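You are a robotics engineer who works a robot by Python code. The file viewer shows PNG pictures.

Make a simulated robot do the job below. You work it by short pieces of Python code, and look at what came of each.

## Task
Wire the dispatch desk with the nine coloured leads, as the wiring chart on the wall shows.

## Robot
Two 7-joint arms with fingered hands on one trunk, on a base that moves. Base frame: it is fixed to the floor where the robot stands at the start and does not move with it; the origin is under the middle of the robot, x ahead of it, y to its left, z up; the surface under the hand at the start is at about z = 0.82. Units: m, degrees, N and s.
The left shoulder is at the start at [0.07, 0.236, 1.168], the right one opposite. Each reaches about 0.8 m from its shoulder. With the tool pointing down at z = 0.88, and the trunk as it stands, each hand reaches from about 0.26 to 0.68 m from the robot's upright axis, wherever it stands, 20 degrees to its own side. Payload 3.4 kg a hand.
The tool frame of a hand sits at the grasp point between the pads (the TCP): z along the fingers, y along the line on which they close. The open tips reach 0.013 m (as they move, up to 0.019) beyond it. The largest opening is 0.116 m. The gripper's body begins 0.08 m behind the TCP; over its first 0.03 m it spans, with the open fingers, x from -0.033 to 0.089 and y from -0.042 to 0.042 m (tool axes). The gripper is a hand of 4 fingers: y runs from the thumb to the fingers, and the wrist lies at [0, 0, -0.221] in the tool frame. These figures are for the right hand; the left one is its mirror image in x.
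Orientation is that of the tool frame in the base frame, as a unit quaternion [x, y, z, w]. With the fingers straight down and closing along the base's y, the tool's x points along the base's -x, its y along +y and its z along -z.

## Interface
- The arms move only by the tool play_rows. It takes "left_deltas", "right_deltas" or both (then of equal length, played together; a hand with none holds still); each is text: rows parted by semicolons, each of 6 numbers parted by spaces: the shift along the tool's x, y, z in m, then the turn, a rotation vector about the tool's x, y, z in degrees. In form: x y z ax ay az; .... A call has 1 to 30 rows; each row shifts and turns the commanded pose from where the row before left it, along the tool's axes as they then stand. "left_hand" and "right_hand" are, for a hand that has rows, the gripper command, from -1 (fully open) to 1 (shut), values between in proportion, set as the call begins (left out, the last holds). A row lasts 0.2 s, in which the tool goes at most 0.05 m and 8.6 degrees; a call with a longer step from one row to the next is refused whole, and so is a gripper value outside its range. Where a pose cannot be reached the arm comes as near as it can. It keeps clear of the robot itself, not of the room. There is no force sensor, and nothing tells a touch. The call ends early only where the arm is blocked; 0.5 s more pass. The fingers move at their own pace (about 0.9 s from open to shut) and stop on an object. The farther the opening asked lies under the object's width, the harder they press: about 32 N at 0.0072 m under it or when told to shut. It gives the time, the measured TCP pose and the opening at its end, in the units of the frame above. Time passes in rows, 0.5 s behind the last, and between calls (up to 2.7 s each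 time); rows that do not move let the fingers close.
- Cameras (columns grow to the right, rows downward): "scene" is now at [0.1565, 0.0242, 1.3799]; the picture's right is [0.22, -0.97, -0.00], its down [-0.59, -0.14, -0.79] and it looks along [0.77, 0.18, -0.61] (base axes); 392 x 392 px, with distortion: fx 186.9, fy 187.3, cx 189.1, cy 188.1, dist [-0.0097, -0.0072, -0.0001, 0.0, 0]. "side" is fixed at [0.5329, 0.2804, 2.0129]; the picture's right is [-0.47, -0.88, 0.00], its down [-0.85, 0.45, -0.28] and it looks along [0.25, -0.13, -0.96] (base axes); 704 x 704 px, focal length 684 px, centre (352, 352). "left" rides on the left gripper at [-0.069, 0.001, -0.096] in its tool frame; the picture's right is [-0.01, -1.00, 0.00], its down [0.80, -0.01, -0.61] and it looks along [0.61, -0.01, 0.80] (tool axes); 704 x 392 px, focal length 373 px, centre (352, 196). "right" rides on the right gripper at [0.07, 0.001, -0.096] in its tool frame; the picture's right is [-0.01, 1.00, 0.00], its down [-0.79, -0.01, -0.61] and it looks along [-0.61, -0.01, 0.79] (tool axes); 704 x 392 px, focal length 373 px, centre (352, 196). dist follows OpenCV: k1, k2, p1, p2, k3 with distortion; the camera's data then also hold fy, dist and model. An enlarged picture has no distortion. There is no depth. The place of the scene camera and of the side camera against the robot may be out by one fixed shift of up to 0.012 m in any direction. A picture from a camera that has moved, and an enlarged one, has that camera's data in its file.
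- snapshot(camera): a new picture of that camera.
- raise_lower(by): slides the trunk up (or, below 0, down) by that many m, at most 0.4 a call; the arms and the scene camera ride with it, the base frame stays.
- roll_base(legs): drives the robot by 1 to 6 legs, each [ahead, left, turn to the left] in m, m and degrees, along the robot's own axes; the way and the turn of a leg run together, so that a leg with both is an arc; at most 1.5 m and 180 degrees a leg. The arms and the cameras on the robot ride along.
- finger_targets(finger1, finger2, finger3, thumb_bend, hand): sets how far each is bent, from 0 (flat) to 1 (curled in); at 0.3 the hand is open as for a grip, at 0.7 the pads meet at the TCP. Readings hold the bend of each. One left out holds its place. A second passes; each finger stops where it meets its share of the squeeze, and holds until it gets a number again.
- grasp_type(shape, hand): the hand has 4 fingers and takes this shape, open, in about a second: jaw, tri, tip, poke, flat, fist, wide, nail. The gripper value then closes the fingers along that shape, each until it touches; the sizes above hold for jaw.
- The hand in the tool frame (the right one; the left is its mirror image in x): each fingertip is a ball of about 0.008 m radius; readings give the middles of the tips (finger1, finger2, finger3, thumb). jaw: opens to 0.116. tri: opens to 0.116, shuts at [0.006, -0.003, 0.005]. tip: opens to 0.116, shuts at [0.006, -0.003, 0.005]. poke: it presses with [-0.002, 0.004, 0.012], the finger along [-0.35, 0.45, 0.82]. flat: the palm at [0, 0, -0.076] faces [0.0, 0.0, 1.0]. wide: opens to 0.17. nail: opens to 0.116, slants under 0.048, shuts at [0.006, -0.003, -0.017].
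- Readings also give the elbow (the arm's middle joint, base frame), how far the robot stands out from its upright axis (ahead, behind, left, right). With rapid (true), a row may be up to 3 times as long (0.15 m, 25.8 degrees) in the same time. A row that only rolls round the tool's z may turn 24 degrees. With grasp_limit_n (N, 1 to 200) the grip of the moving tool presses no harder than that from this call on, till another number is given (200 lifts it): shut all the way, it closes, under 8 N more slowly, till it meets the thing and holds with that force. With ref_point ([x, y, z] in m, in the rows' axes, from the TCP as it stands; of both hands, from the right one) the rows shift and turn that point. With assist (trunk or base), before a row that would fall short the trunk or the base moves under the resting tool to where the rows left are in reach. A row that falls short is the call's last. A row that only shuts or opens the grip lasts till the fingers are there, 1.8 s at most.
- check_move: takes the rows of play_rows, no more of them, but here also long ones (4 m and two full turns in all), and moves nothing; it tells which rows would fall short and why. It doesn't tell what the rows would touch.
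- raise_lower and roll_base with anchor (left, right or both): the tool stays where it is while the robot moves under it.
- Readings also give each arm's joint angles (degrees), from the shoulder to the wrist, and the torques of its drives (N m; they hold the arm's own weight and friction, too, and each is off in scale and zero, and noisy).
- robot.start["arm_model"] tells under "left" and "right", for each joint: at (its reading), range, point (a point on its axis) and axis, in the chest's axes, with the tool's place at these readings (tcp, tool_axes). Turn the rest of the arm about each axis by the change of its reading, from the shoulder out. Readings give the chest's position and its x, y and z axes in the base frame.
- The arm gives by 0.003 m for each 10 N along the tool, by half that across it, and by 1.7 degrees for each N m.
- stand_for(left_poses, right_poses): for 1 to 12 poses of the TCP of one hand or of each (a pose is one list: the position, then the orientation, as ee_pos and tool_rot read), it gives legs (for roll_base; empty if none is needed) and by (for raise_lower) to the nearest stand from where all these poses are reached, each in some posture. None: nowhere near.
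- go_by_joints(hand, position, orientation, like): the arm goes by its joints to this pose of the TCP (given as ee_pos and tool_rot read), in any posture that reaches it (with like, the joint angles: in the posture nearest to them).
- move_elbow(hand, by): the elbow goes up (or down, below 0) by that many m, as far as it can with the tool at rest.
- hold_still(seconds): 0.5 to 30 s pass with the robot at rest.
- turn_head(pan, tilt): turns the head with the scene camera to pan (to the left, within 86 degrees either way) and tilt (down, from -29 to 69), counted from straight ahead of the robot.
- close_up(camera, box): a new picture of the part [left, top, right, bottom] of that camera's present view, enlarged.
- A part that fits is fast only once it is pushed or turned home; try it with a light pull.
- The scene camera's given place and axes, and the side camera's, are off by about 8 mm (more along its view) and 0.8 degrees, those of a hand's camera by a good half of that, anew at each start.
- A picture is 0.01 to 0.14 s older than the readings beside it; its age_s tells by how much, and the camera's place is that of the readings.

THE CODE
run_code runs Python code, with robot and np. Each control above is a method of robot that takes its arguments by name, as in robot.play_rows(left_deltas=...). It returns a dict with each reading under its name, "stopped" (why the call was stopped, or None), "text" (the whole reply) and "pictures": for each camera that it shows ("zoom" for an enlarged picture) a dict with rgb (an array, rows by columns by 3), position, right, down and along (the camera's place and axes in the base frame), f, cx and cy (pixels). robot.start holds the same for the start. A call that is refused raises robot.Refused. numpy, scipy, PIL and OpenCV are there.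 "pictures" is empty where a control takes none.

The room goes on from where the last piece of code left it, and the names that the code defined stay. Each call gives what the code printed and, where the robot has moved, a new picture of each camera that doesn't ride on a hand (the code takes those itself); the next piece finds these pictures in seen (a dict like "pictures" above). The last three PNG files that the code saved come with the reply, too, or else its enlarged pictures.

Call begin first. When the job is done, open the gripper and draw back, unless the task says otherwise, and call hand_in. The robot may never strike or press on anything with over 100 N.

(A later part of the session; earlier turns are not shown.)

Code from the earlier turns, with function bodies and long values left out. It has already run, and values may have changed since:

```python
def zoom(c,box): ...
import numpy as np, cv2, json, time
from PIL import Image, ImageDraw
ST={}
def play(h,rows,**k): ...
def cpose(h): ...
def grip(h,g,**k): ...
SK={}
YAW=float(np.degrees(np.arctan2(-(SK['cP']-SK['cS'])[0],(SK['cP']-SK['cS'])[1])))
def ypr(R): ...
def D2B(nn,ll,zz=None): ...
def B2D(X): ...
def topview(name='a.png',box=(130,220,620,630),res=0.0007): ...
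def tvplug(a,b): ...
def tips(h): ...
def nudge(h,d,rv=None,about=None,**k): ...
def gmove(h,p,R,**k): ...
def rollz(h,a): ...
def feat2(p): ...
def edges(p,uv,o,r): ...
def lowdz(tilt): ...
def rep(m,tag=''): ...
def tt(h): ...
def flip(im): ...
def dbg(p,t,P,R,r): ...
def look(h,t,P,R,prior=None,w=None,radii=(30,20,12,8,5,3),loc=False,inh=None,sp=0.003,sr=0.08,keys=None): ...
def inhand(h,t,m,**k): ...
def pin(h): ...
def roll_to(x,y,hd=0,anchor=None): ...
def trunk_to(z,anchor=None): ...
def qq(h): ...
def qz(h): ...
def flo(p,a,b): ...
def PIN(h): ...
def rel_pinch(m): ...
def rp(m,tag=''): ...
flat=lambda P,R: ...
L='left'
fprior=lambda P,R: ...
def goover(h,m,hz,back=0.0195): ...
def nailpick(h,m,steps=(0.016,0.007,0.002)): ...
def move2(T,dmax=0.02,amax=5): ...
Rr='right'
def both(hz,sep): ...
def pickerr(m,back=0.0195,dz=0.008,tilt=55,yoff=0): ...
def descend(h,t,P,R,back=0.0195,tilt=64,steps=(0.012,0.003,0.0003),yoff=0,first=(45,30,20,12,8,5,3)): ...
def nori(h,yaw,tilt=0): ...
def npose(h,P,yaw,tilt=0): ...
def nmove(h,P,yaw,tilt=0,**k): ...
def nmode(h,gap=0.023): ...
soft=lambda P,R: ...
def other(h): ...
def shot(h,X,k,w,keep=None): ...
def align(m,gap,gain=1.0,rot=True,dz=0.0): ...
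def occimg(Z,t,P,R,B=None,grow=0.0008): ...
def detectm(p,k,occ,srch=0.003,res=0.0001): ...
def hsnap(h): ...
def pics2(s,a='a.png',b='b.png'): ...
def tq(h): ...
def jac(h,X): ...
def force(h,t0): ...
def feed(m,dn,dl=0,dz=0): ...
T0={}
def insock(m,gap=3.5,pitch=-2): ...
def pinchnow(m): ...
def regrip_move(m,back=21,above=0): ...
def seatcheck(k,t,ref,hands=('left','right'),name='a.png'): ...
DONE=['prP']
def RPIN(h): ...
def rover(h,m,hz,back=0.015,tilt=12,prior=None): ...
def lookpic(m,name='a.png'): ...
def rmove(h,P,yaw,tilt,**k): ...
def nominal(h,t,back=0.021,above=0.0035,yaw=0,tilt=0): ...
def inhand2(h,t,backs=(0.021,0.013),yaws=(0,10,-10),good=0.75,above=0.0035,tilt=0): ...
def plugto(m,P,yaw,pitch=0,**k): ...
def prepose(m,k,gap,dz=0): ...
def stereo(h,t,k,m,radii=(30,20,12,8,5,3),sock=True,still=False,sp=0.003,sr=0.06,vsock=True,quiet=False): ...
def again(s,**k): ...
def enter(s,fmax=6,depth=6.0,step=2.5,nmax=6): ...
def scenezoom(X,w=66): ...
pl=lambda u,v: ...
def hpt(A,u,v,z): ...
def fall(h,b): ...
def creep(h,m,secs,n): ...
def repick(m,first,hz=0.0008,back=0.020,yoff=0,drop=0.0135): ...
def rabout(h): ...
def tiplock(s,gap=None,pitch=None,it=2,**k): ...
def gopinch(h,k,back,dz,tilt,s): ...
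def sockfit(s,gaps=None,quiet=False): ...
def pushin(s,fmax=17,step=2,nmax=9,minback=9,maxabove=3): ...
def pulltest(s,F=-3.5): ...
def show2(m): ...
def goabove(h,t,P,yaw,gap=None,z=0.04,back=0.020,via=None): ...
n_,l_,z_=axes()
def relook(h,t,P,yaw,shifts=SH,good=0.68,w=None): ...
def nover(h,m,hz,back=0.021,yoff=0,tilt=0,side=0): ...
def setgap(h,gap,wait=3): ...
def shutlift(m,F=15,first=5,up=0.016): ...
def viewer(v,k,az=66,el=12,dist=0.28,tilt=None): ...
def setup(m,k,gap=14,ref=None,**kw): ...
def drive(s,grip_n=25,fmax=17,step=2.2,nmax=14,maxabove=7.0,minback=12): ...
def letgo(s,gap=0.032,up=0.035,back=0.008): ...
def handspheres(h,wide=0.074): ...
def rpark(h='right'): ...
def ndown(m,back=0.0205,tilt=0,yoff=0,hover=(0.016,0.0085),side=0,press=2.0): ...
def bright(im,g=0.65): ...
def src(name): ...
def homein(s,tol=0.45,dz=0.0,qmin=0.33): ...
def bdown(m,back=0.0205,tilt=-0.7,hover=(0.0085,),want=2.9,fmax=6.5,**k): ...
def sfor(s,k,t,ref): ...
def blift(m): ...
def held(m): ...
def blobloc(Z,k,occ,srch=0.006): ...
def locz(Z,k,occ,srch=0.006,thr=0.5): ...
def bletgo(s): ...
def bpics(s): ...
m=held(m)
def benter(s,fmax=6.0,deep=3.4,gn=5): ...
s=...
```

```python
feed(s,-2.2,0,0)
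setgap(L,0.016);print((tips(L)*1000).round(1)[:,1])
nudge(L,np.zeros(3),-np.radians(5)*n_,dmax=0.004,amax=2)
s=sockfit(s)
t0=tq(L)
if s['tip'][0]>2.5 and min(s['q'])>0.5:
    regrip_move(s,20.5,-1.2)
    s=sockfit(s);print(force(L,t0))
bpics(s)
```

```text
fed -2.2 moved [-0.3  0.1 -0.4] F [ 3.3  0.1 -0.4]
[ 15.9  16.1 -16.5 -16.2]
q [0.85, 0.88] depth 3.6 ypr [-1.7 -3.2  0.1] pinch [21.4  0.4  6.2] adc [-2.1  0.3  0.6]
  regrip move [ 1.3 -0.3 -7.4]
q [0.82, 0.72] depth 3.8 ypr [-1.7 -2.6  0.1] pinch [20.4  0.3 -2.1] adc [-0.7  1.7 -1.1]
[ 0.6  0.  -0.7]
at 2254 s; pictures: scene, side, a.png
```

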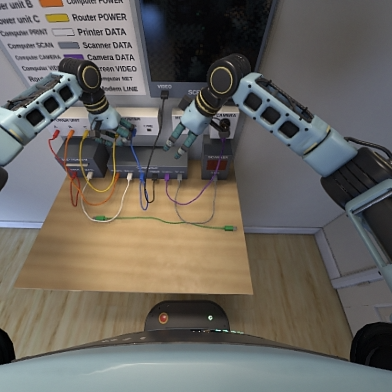

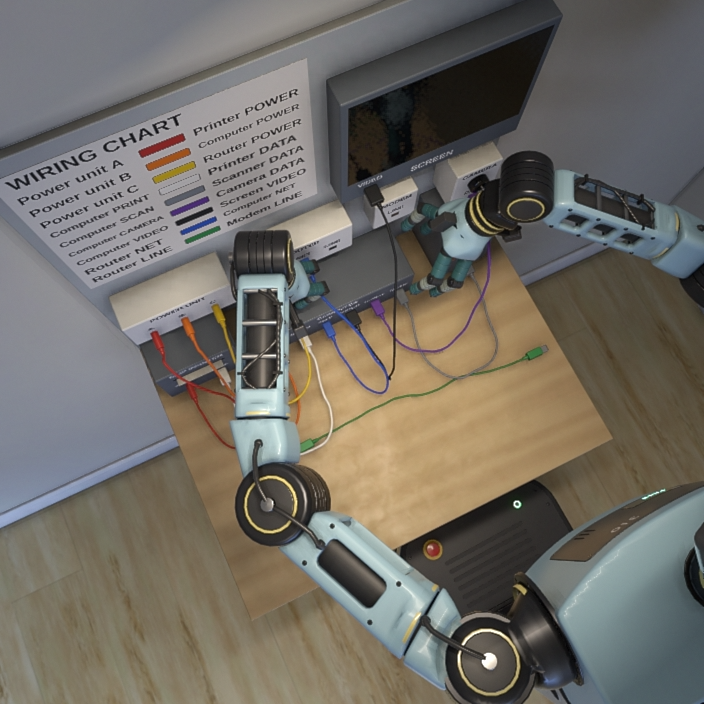

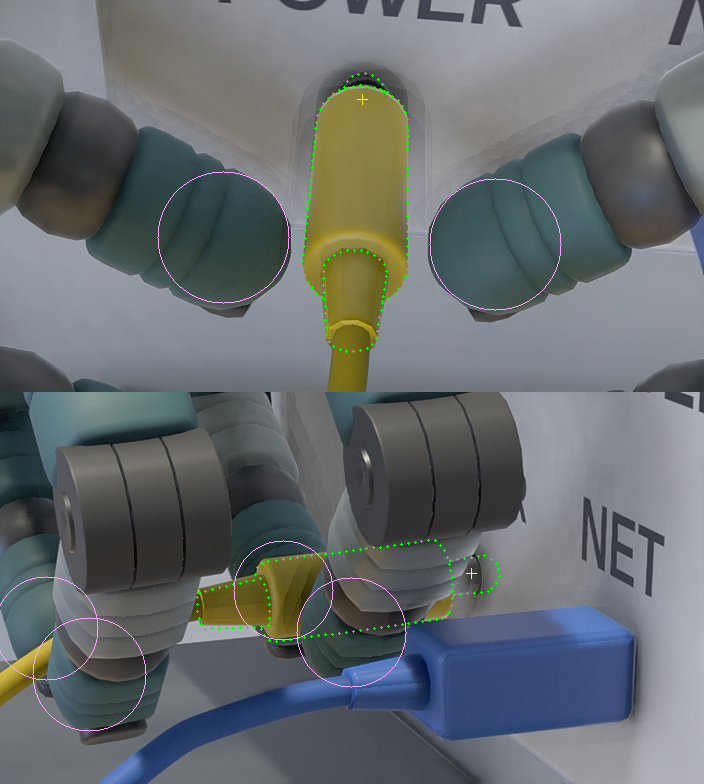

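```python
T0[L]=tq(L)
grip(L,1,grasp_limit_n=25);play(L,[[0]*6])
s=sockfit(s);print(force(L,T0[L]),(tips(L)*1000).round(1).tolist())
if rel_pinch(s)[2]<0.5:
    s=pushin(s,fmax=15)
bpics(s)
```

```text
q [0.84, 0.35] depth 3.5 ypr [-1.7 -0.7  0. ] pinch [20.2  0.6 -3. ] adc [-0.7  1.7 -1.7]
[-1.3  1.1  3.2] [[-19.3, 7.1, -17.6], [18.9, 10.6, -17.4], [18.9, -10.0, -17.6], [-19.3, -7.7, -16.1]]
  fed 2 moved [0.4 0.4 0.5] F [5.7 1.6 2.6]
q [0.86, 0.64] depth 3.2 ypr [-2.6  1.6 -0.1] pinch [18.8  0.5 -3.8] adc [-0.6  0.5  0.5]
  fed 2 moved [ 0.8  0.1 -0.5] F [8.3 0.3 3.7]
q [0.82, 0.58] depth 4.2 ypr [-1.7  2.  -0.1] pinch [19.   0.6 -3.4] adc [-0.5  0.7 -0.4]
  fed 2 moved [0.4 1.2 1.5] F [10.3  0.9  3. ]
q [0.86, 0.59] depth 4.7 ypr [-2.   1.7 -0.1] pinch [18.8  0.5 -3.6] adc [-0.2  1.2 -0.6]
  fed 2 moved [ 3.5 -1.1 -0.3] F [7.9 0.3 2.9]
q [0.85, 0.6] depth 7.9 ypr [-1.4  0.2 -0. ] pinch [18.9  0.6 -3.8] adc [-0.9  1.1 -0.3]
  fed 2 moved [ 0.9 -0.3 -0.2] F [9.4 0.3 4. ]
q [0.86, 0.61] depth 9.4 ypr [-1.1  1.1 -0. ] pinch [18.9  0.6 -3.5] adc [-1.1  1.4  1.3]
  fed 2 moved [ 0.3  0.1 -0.3] F [12.3  1.2  4. ]
q [0.84, 0.61] depth 9.4 ypr [-1.3  0.9 -0. ] pinch [18.7  0.6 -3.6] adc [-1.1  1.3  0.9]
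  fed 2 moved [ 1.2 -0.5 -0.9] F [17.4  2.3  4.6]
q [0.81, 0.21] depth 4.7 ypr [-1.   2.9 -0. ] pinch [14.2 -1.6 -9.3] adc [-3.1  1.7 -3.9]
at 2263 s; pictures: scene, side, a.png
```

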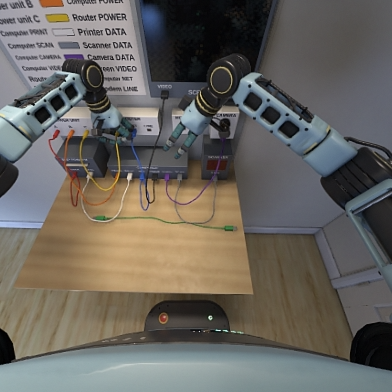

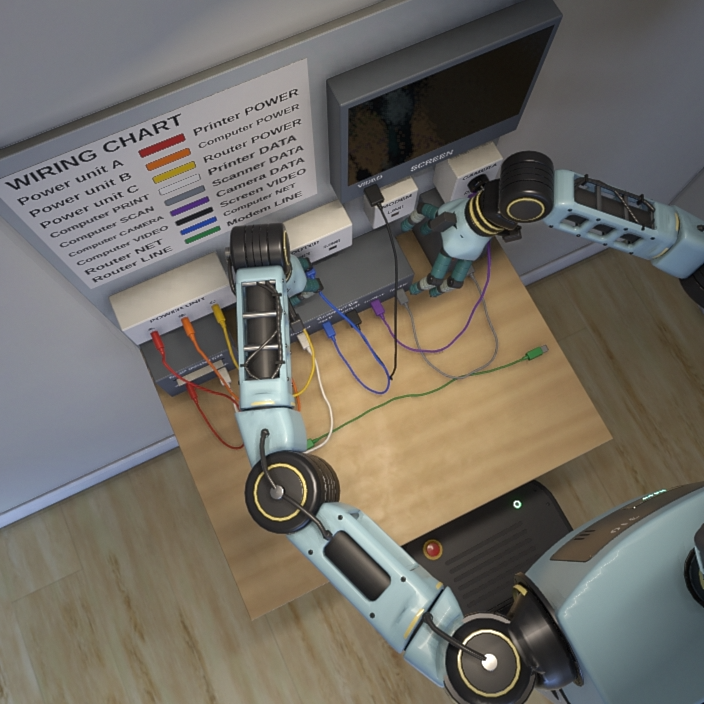

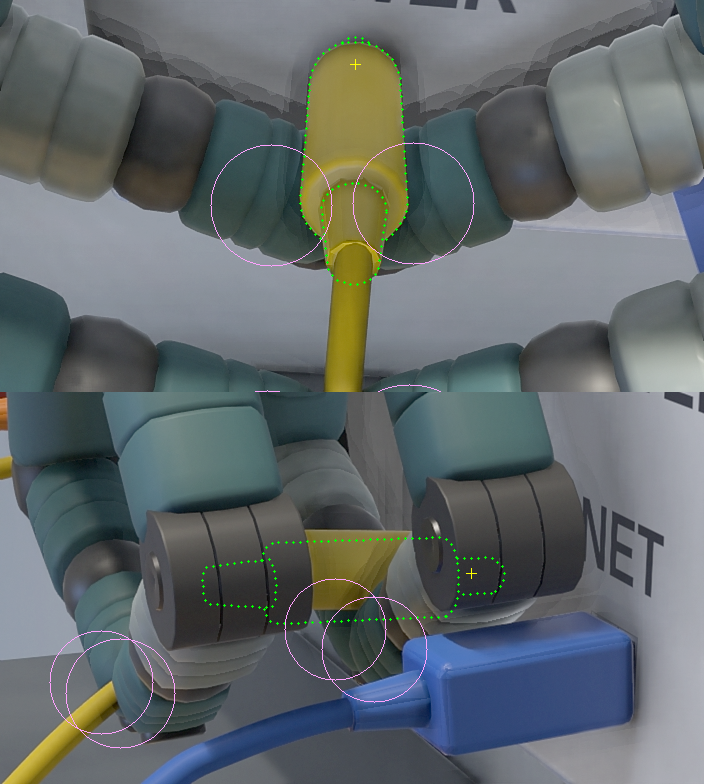

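```python
feed(s,-3.5,-0.3,0.5)
grip(L,1-2*0.013/0.116,grasp_limit_n=200)
print((tips(L)*1000).round(1)[:,1],force(L,T0[L]))
feed(s,-3,0,3)
feed(s,0,0,4)
s['tip']=np.array([9.,0,0]);s['ang']=np.array([0,2.,0]);s['adc']=np.array([-0.001,0.0013,0.0005])
s=sockfit(s,gaps=(0,1,-0.7));bpics(s)
```

```text
fed -3.5 moved [ 3.1 -0.  -3.7] F [ 1.3  0.9 13.1]
[ 15.7  14.5 -14.5 -15.4] [-0.3  0.1 -0.2]
  fed -3 moved [-0.6 -0.8  2.5] F [-0.8  0.1  0.5]
  fed 0 moved [-0.4  0.5  4.4] F [-0.9  0.4  0.9]
q [0.87, 0.81] depth 9.1 ypr [0.2 2.2 0. ] pinch [17.8  0.5  2.1] adc [-1.3  1.4  0.4]
at 2267 s; pictures: scene, side, a.png
```

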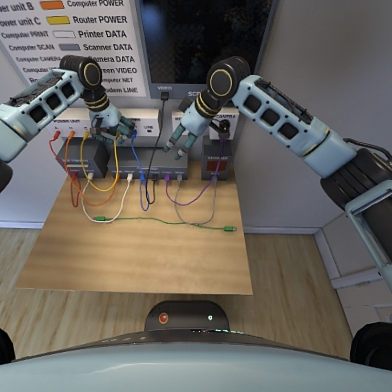

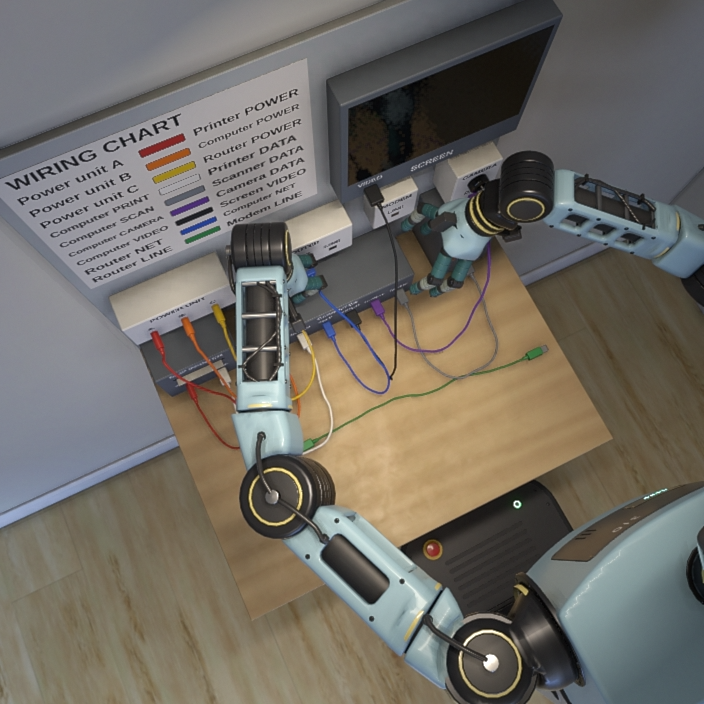

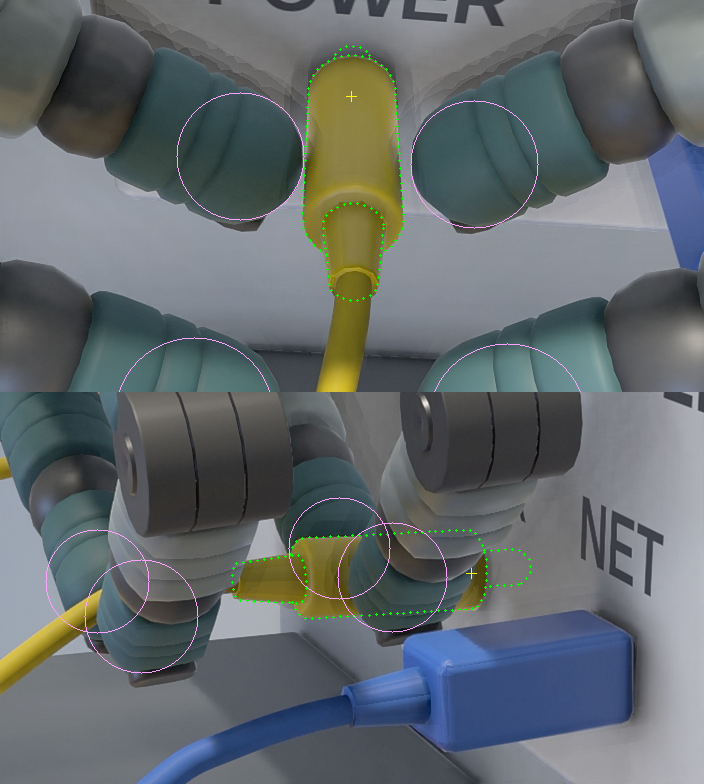

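```python
regrip_move(s,20.5,0.0);s=sockfit(s)
T0[L]=tq(L)
grip(L,1,grasp_limit_n=16);play(L,[[0]*6])
s=sockfit(s);print(force(L,T0[L]))
for i in range(5):
    feed(s,2,0,-0.2)
    if force(L,T0[L])[0]>7: break
s=sockfit(s)
s=pulltest(s,F=-3)
if s['tip'][0]>7.8: s=bletgo(s)
bpics(s)
r=seatcheck('rN','rj','rL',hands=('right',),name='b.png')
```

```text
regrip move [-2.8  0.5 -2.1]
q [0.81, 0.76] depth 9.1 ypr [0.3 1.9 0. ] pinch [20.6 -0.1  1. ] adc [-1.5  0.6  0.8]
q [0.79, 0.78] depth 9.1 ypr [0.3 0.2 0. ] pinch [20.3  1.1  2.2] adc [-1.1  0.6  0.4]
[0.6 0.6 1.3]
  fed 2 moved [0.4 0.1 0.5] F [3.8 0.7 2.5]
  fed 2 moved [ 0.2 -0.1  0.2] F [6.9 0.6 1.8]
  fed 2 moved [ 2.  -0.3 -1.2] F [12.2  0.3  0.7]
q [0.8, 0.78] depth 9.6 ypr [0.7 0.9 0. ] pinch [19.8  1.   2.3] adc [-1.6  0.4  0.6]
  fed -3.5 moved [-0.6 -0.  -1. ] F [ 5.9 -0.3  1.4]
  fed -2 moved [-0.4 -0.  -0.1] F [ 1.3 -0.8  1.4]
  fed -2 moved [-0.7  0.7  0.3] F [-5.1 -0.1 -0.6]
q [0.77, 0.76] depth 9.4 ypr [ 0.3 -1.1 -0. ] pinch [20.6  1.   1.8] adc [-1.1  0.7  1.1]
  fed 1.5 moved [-0.   0.1  0.2] F [-2.9  0.6  0.1]
  fed 1.0 moved [0.3 0.2 0.1] F [0.4 1.3 0.7]
q [0.85, 0.83] depth 9.3 ypr [-0.3 -1.6  0. ] pinch [31.9  2.6 40. ] adc [-1.4  0.6 -0.3]
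right ref 0.97 q [0.92] shoulder n/l/z [ 0.1   0.32 -0.54] [ 0.6 -2.6 -1.1]
at 2279 s; pictures: scene, side, a.png, b.png
```

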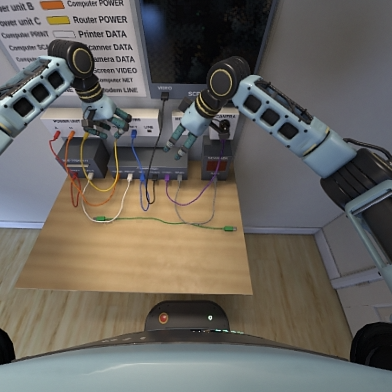

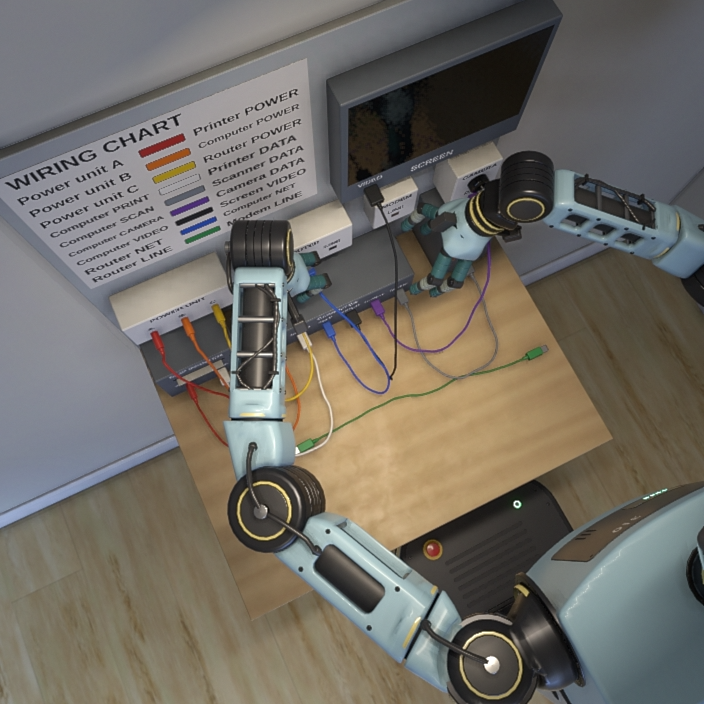

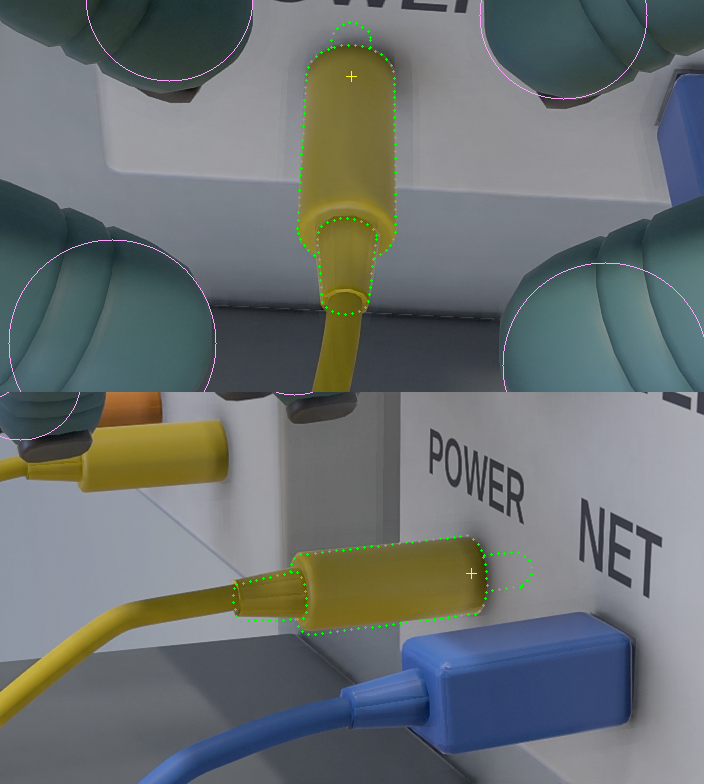

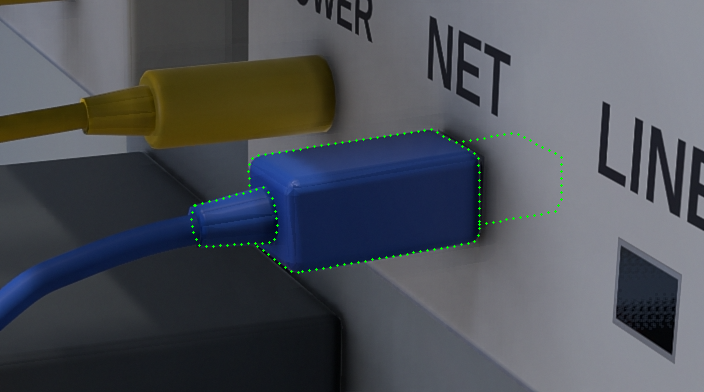

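```python
DONE.append('rP')
setgap(L,0.022)
nmove(L,SK['rN']-0.023*n_+[0,0,0.033],YAW,quiet=True,dmax=0.015,amax=3)
nmove(L,SK['rN']-0.022*n_+[0,0,0.016],YAW,quiet=True,dmax=0.01)
s=sfor(s,'rN','rj','rL');s['ang'][1]=-2.6;s=sockfit(s)
if min(s['q'])>0.5:
    regrip_move(s,20.5,2.8);s=sockfit(s)
    T0[L]=tq(L)
    grip(L,1,grasp_limit_n=5);play(L,[[0]*6]*2,grasp_limit_n=20)
    s=sockfit(s);print(force(L,T0[L]))
    for i in range(3):
        if s['ang'][1]>-1.2 or force(L,T0[L])[2]>5: break
        feed(s,0,0,1.0);s=sockfit(s)
    for i in range(6):
        feed(s,2.2)
        if force(L,T0[L])[0]>9: break
    s=sockfit(s)
    s=pulltest(s,F=-3);feed(s,1.0)
    s=letgo(s,gap=0.022,up=0.035,back=0.010)
bpics(s)
r=seatcheck('rN','rj','rL',hands=('right',),name='b.png');r=seatcheck('rP','bar','rL',hands=('right',),name='c.png')
```

```text
q [0.88, 0.83] depth 12.8 ypr [ 1.  -1.8 -0.8] pinch [20.   1.4 16.8] adc [-0.9  1.3 -1.2]
  regrip move [  0.1   1.4 -14. ]
q [0.91, 0.83] depth 13.0 ypr [ 1.  -1.5 -0.6] pinch [20.5  1.1  3.3] adc [0.2 1.6 0.1]
q [0.84, 0.6] depth 12.9 ypr [ 0.8 -1.3 -0.3] pinch [20.6  0.2  2.6] adc [-0.2  1.6  0.3]
[-0.5  0.1  1. ]
  fed 0 moved [0. 0. 0.] F [-0.6  0.2  0.9]
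q [0.82, 0.59] depth 12.8 ypr [ 0.8 -1.5 -0.4] pinch [20.8  0.2  2.7] adc [-0.4  1.6  0.3]
  fed 0 moved [-0.1  0.1  0.8] F [-1.2  0.5  3.4]
q [0.76, 0.59] depth 12.7 ypr [ 0.6  0.3 -0.6] pinch [20.8  0.2  2.9] adc [-0.7  0.9 -0.2]
  fed 2.2 moved [ 2.  -0.6  0.5] F [ 3.1 -0.5  3.6]
  fed 2.2 moved [0.4 0.  0.1] F [ 6.7 -0.4  2.7]
  fed 2.2 moved [-0.2  0.9  1.5] F [12.5 -0.6  3.2]
q [0.82, 0.52] depth 13.0 ypr [ 0.8  3.5 -0.2] pinch [19.5  0.3  2.3] adc [-0.3  1.9 -0.4]
  fed -3.5 moved [-0.3  0.1 -0.3] F [ 5.9 -0.9  2.2]
  fed -2 moved [-0.4 -0.7  0.2] F [1.7 0.2 1.7]
  fed -2 moved [-1.5 -0.3 -1. ] F [-5.9 -0.1  2.4]
q [0.79, 0.59] depth 13.0 ypr [ 0.9  1.8 -0.5] pinch [20.9  0.2  2.7] adc [-0.8  0.1 -0.5]
  fed 1.5 moved [ 0.1 -0.1  0.3] F [-3.2 -0.3  3.2]
  fed 1.0 moved [0.2 0.1 0. ] F [-1.6  0.2  2.9]
q [0.82, 0.85] depth 12.9 ypr [ 1.   2.7 -0.3] pinch [32.   1.3 37.7] adc [-0.7  1.3 -0.4]
right ref 0.95 q [0.88] shoulder n/l/z [0.29 0.55 0.05] [ 0.   1.6 -0.7]
right ref 0.95 q [0.79] shoulder n/l/z [ 0.74  0.41 -0.27] [-2.2 -0.7  0. ]
at 2296 s; pictures: scene, side, a.png, b.png, c.png
```

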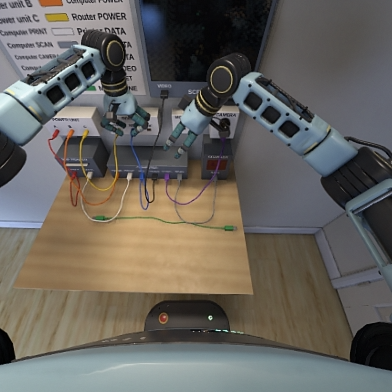

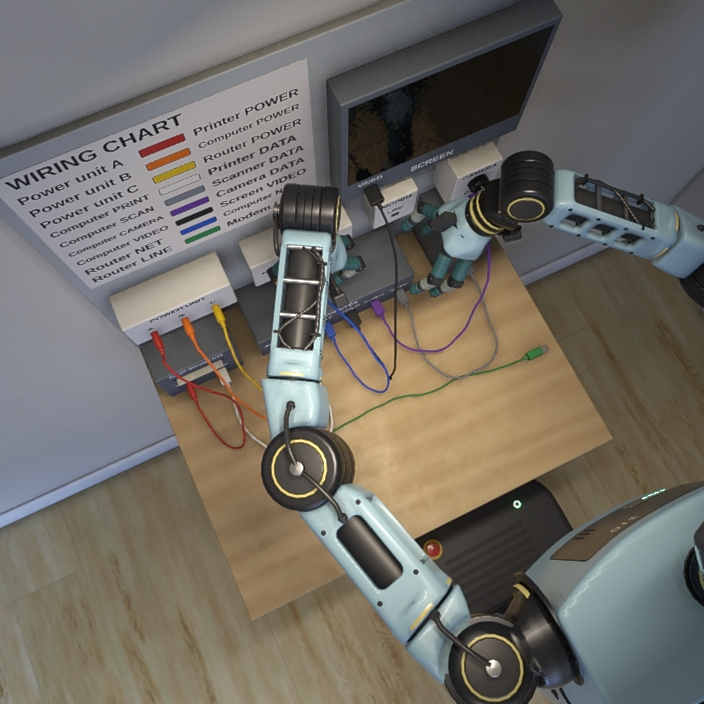

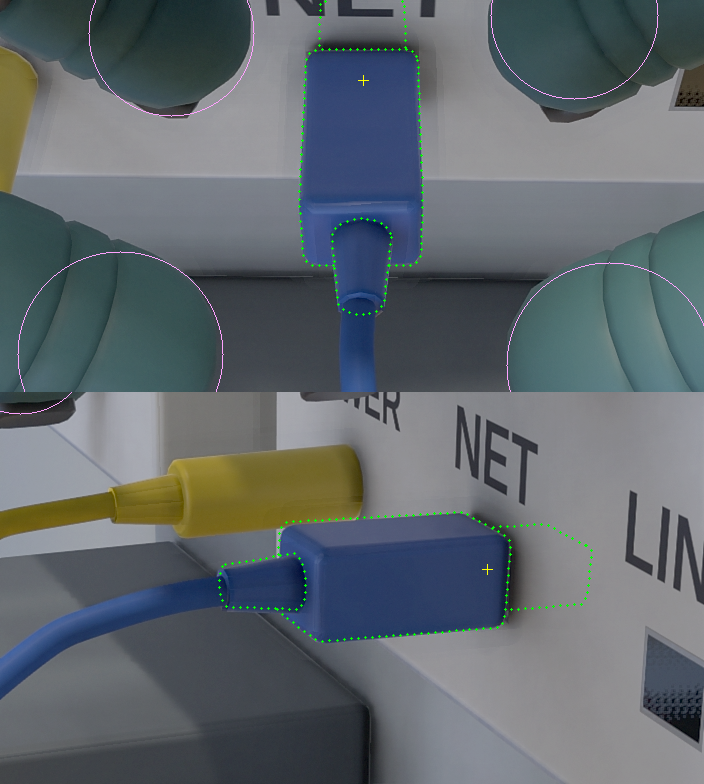

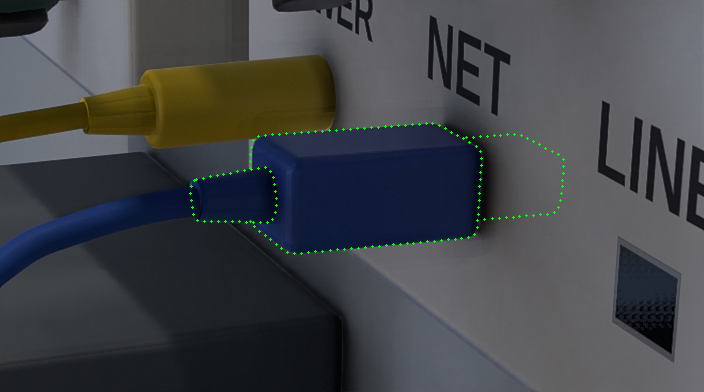

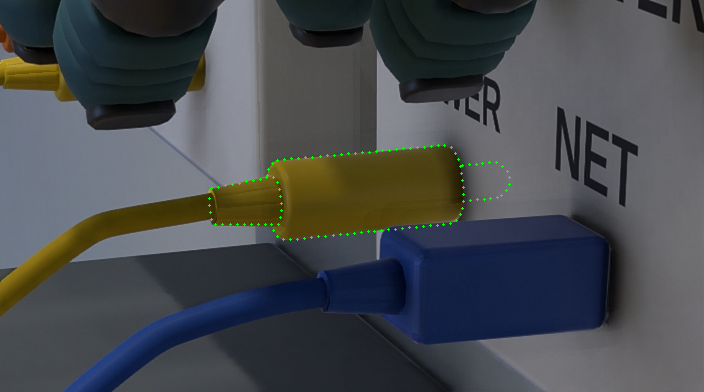

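```python
nmove(L,D2B(0.80,0.22,1.10),YAW,quiet=True,dmax=0.025)
p,R=cpose(Rr);gmove(Rr,p-0.08*l_-0.04*n_+[0,0,0.03],R,quiet=True);gmove(Rr,*rpark(),quiet=True)
nmove(L,D2B(0.62,0.40,1.10),YAW,quiet=True)
roll_to(0.2,-0.30)
topview('a.png')
```

```text
base (0.2026, -0.3, -1.2) None
at 2306 s; pictures: scene, side, a.png
```

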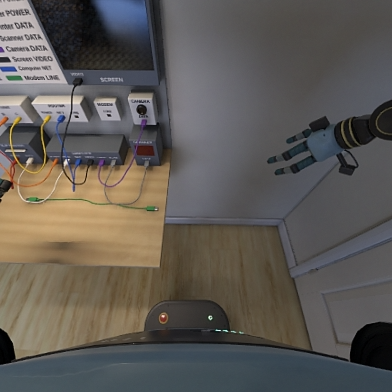

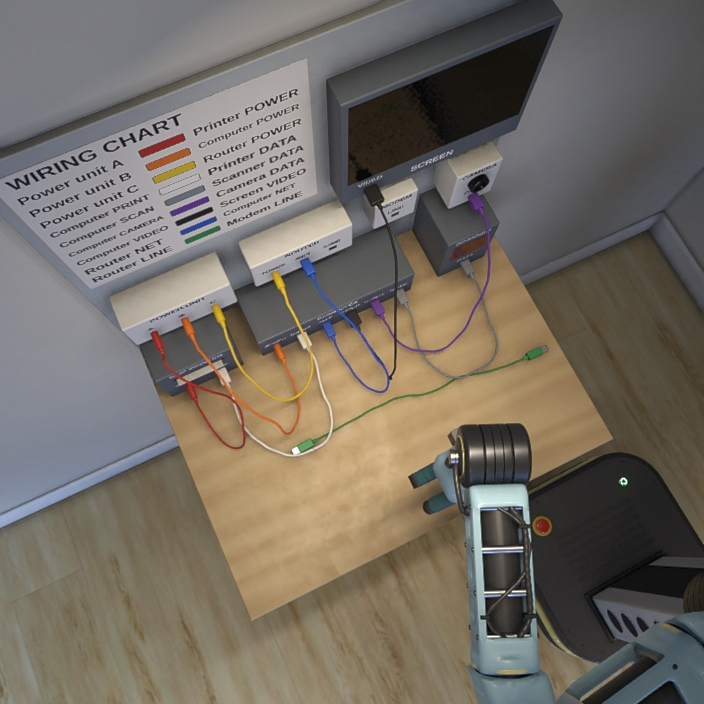

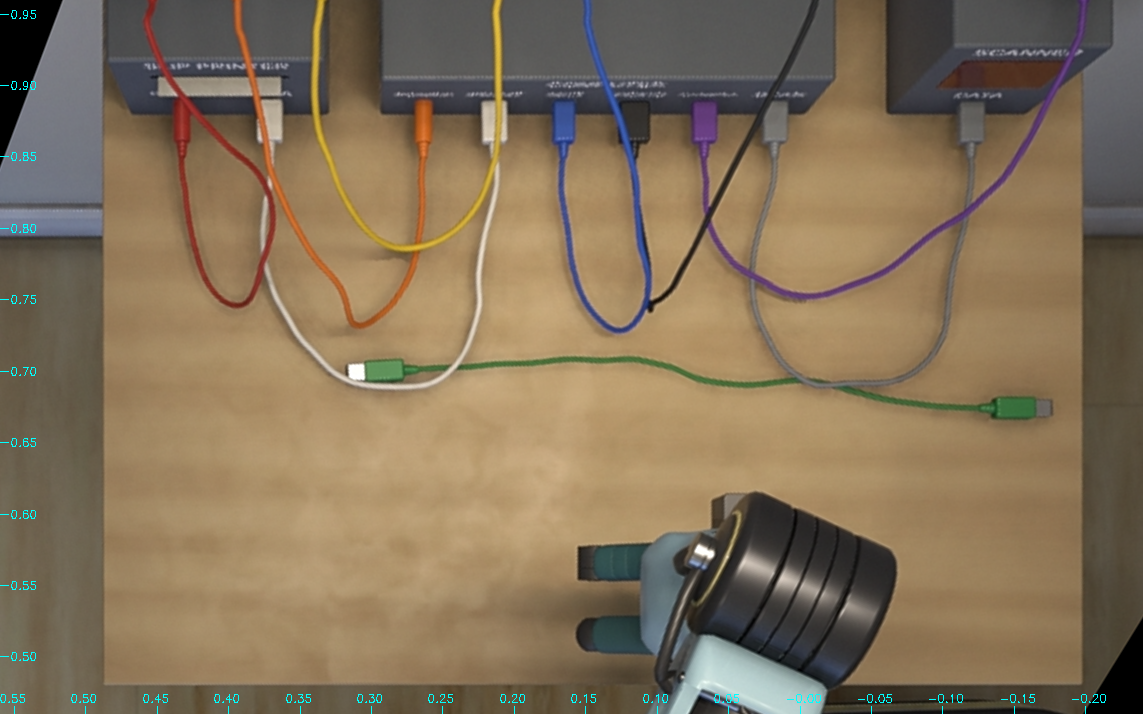

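```python
P,yw=tvplug((1036,408),(994,407));print(B2D(P),yw)
roll_to(0.14,-0.30)
nmove(L,D2B(0.60,-0.10,1.02),-60,quiet=True)
m=goabove(L,'rj',P,yw,0.023,via=0.95)
m=ndown(m,back=0.0222,tilt=1.5,press=2.5)
lookpic(m,'b.png')
m=shutlift(m,F=20)
lookpic(m)
```

```text
[ 0.6739 -0.1655  0.8239] -93.92130204208895
base (0.1417, -0.2989, -1.1) None
tips [[-18.6, 19.5, -17.2], [18.9, 20.0, -17.0], [19.9, -19.3, -17.0], [-19.4, -18.3, -18.7]]
left err mm [-1.6 -0.6 -1.1] deg [0.1 0.1 0.2] q [65, 30, -83, 75, 70, -79, -137] elbow [0.45 0.05 1.14]
q [0.84] nl [ 0.6727 -0.1643] yaw -92.9 pinch [18.5 -2.6 40. ]
q [0.87] nl [ 0.6731 -0.1641] yaw -92.7 pinch [23.2  0.4 14.2]
q [0.81] nl [ 0.672  -0.1645] yaw -92.9 pinch [22.2  0.6  7. ]
q [0.85] nl [ 0.6722 -0.1643] yaw -92.7 pinch [22.1  0.5  4.4]
   Fz -1.5
   Fz -2.6
q [0.79] nl [ 0.6731 -0.1636] yaw -92.6 pinch [22.3 -0.   3.7]
[[-18.9, 10.3, -17.6], [18.7, 15.5, -16.8], [18.5, -14.2, -16.9], [-18.9, -9.6, -16.9]]
[[-18.7, 5.8, -19.1], [18.7, 13.4, -18.3], [18.1, -11.9, -17.9], [-19.1, -4.8, -18.0]]
in hand q [0.9] pinch [22.71  0.43  3.73] yaw/pitch/roll in hand [ 0.32  1.45 -0.35]
at 2323 s; pictures: scene, side, b.png, a.png
```

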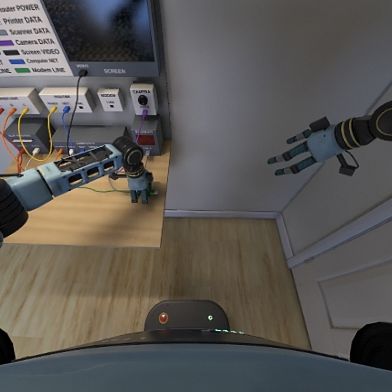

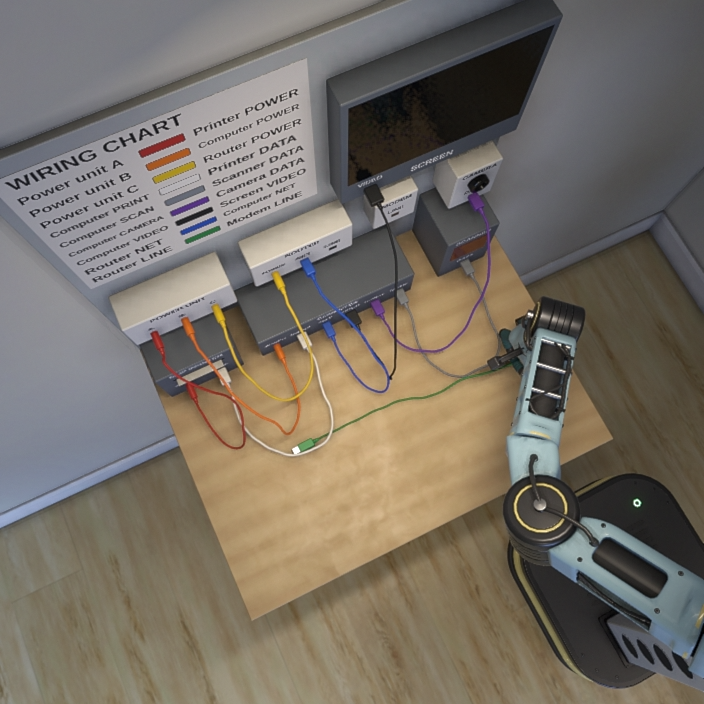

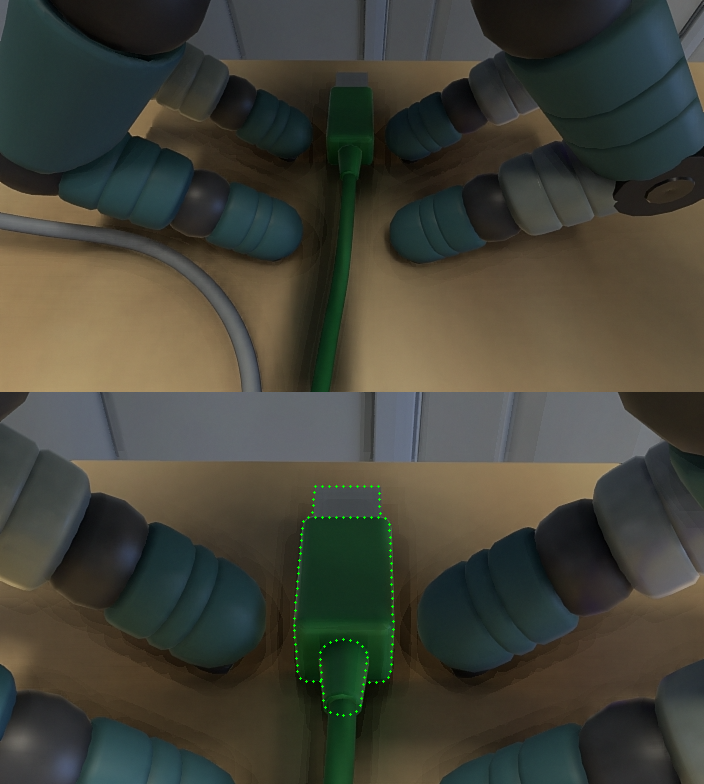

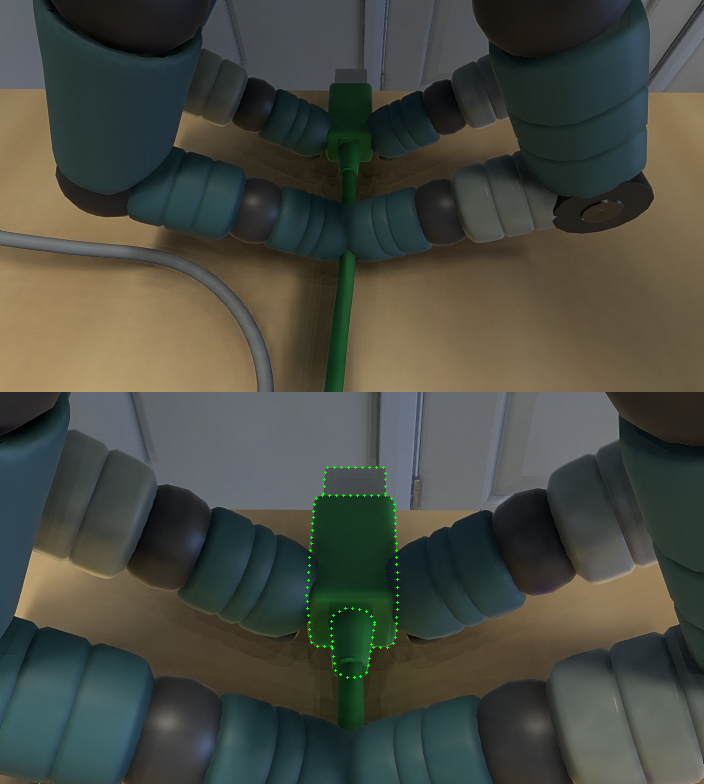

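```python
plugto(m,D2B(0.60,-0.158,0.85),-100,quiet=True,dmax=0.015)
plugto(m,D2B(0.54,-0.14,0.87),-110,quiet=True,dmax=0.015)
t0=tq(L)
plugto(m,D2B(0.51,-0.20,0.89),-113,quiet=True,dmax=0.01);print(force(L,t0))
topview('a.png')
```

```text
[-0.1 -0.5  0. ]
at 2329 s; pictures: scene, side, a.png
```

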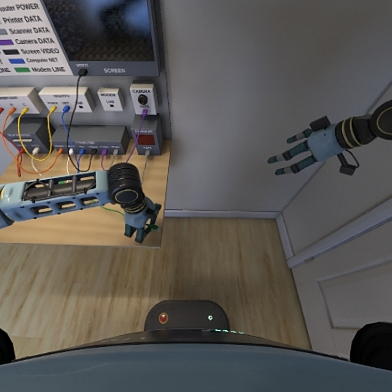

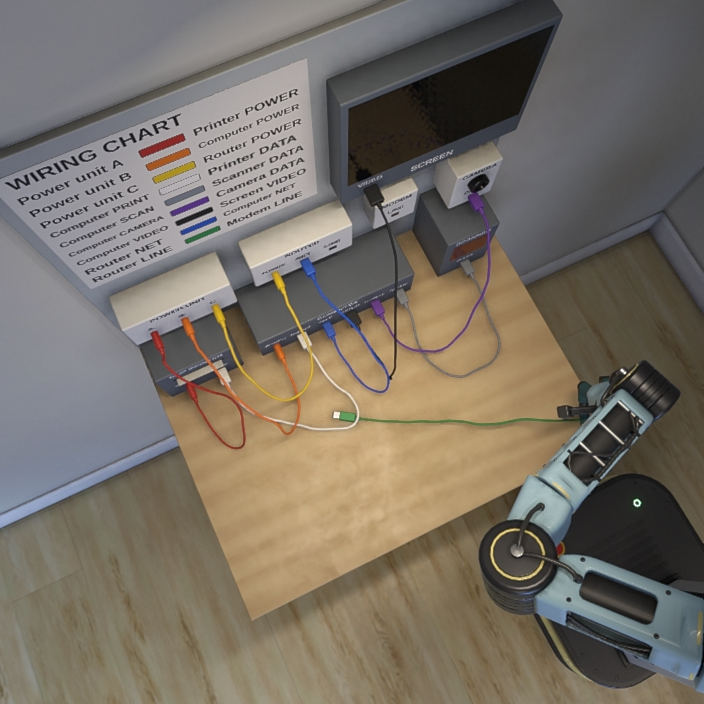

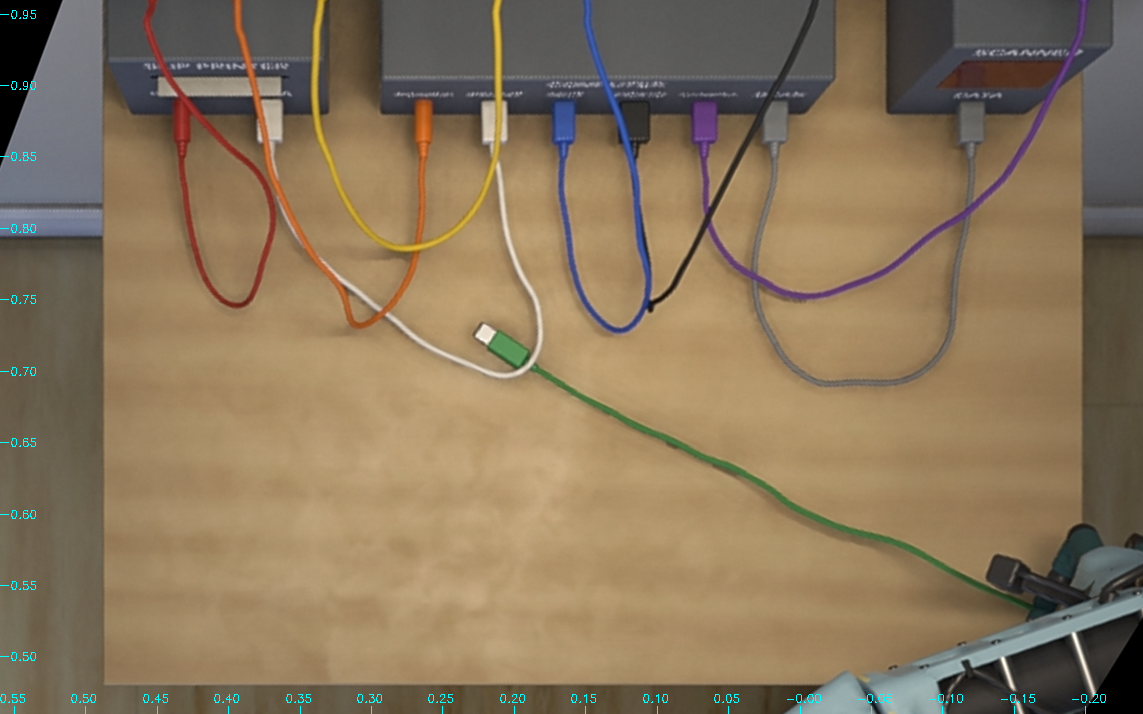

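```python
t0=tq(L)
plugto(m,D2B(0.535,-0.145,1.02),-113,quiet=True,dmax=0.02)
plugto(m,D2B(0.55,-0.07,1.11),-113,quiet=True,dmax=0.02)
plugto(m,D2B(0.54,-0.06,1.14),-113,dmax=0.008)
topview('a.png')
z=zoom('scene',[10,140,150,260]);Image.fromarray(cv2.resize(z['rgb'],None,fx=2,fy=2)).save('b.png')
```

```text
left err mm [ 1.7 -1.2 -0.8] deg [-0.   0.1 -0.1] q [84, 66, -64, 117, 99, -109, -149] elbow [0.36 0.17 1.24]
at 2334 s; pictures: scene, side, a.png, b.png
```

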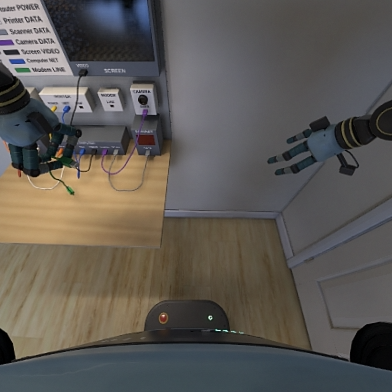

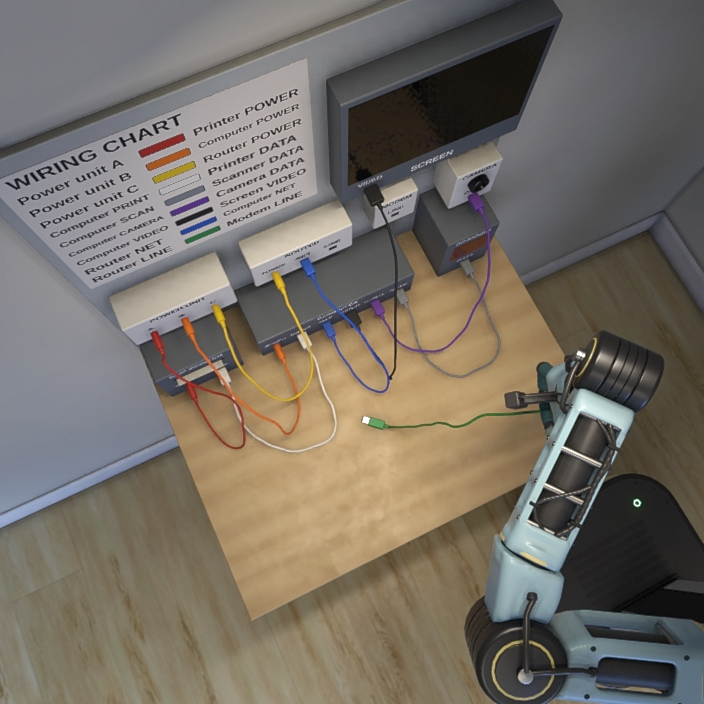

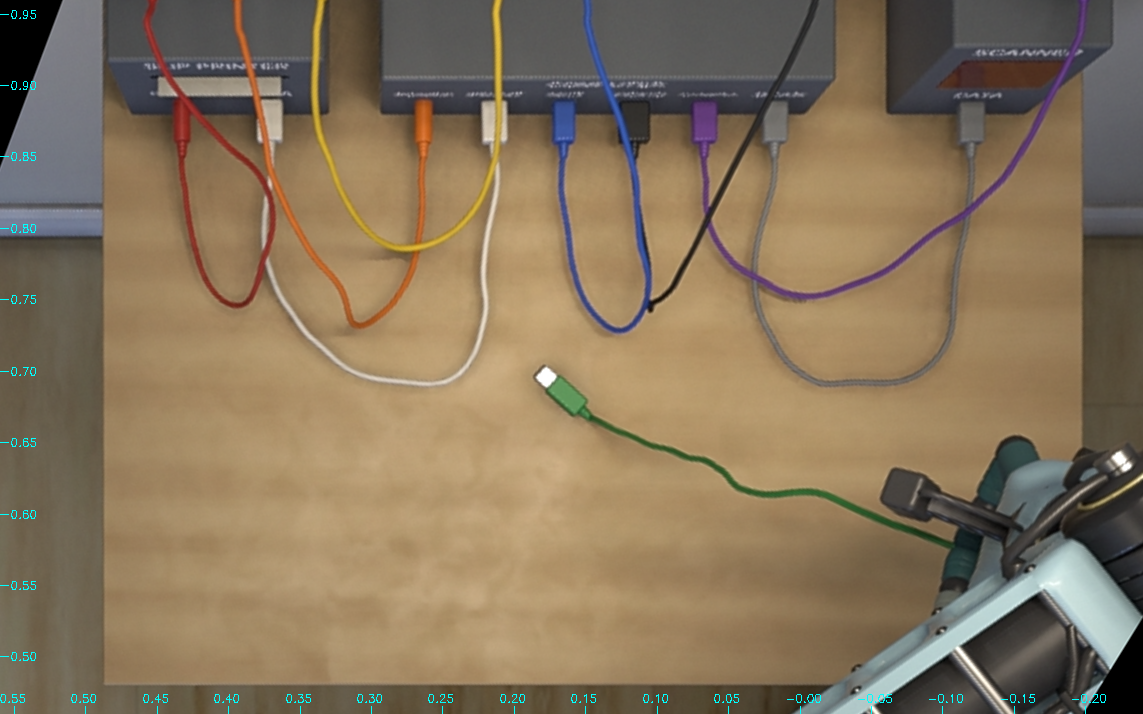

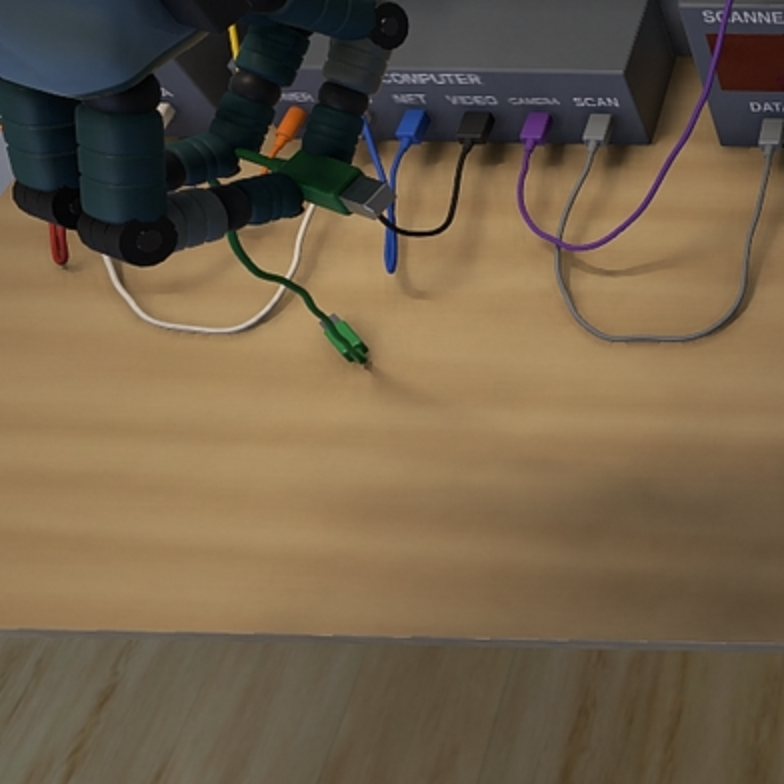

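```python
plugto(m,D2B(0.58,-0.18,1.02),-100,quiet=True,dmax=0.025)
plugto(m,D2B(0.635,-0.26,0.90),-92,quiet=True,dmax=0.025)
plugto(m,D2B(0.65,-0.315,0.87),-92,quiet=True,dmax=0.01)
m=held(m)
topview('a.png')
```

```text
2340.5 [0.89] [22.28  0.64  3.06] [-92.17   1.47   0.39] [  5.8  13.4 -11.9  -4.8]
at 2341 s; pictures: scene, side, a.png
```

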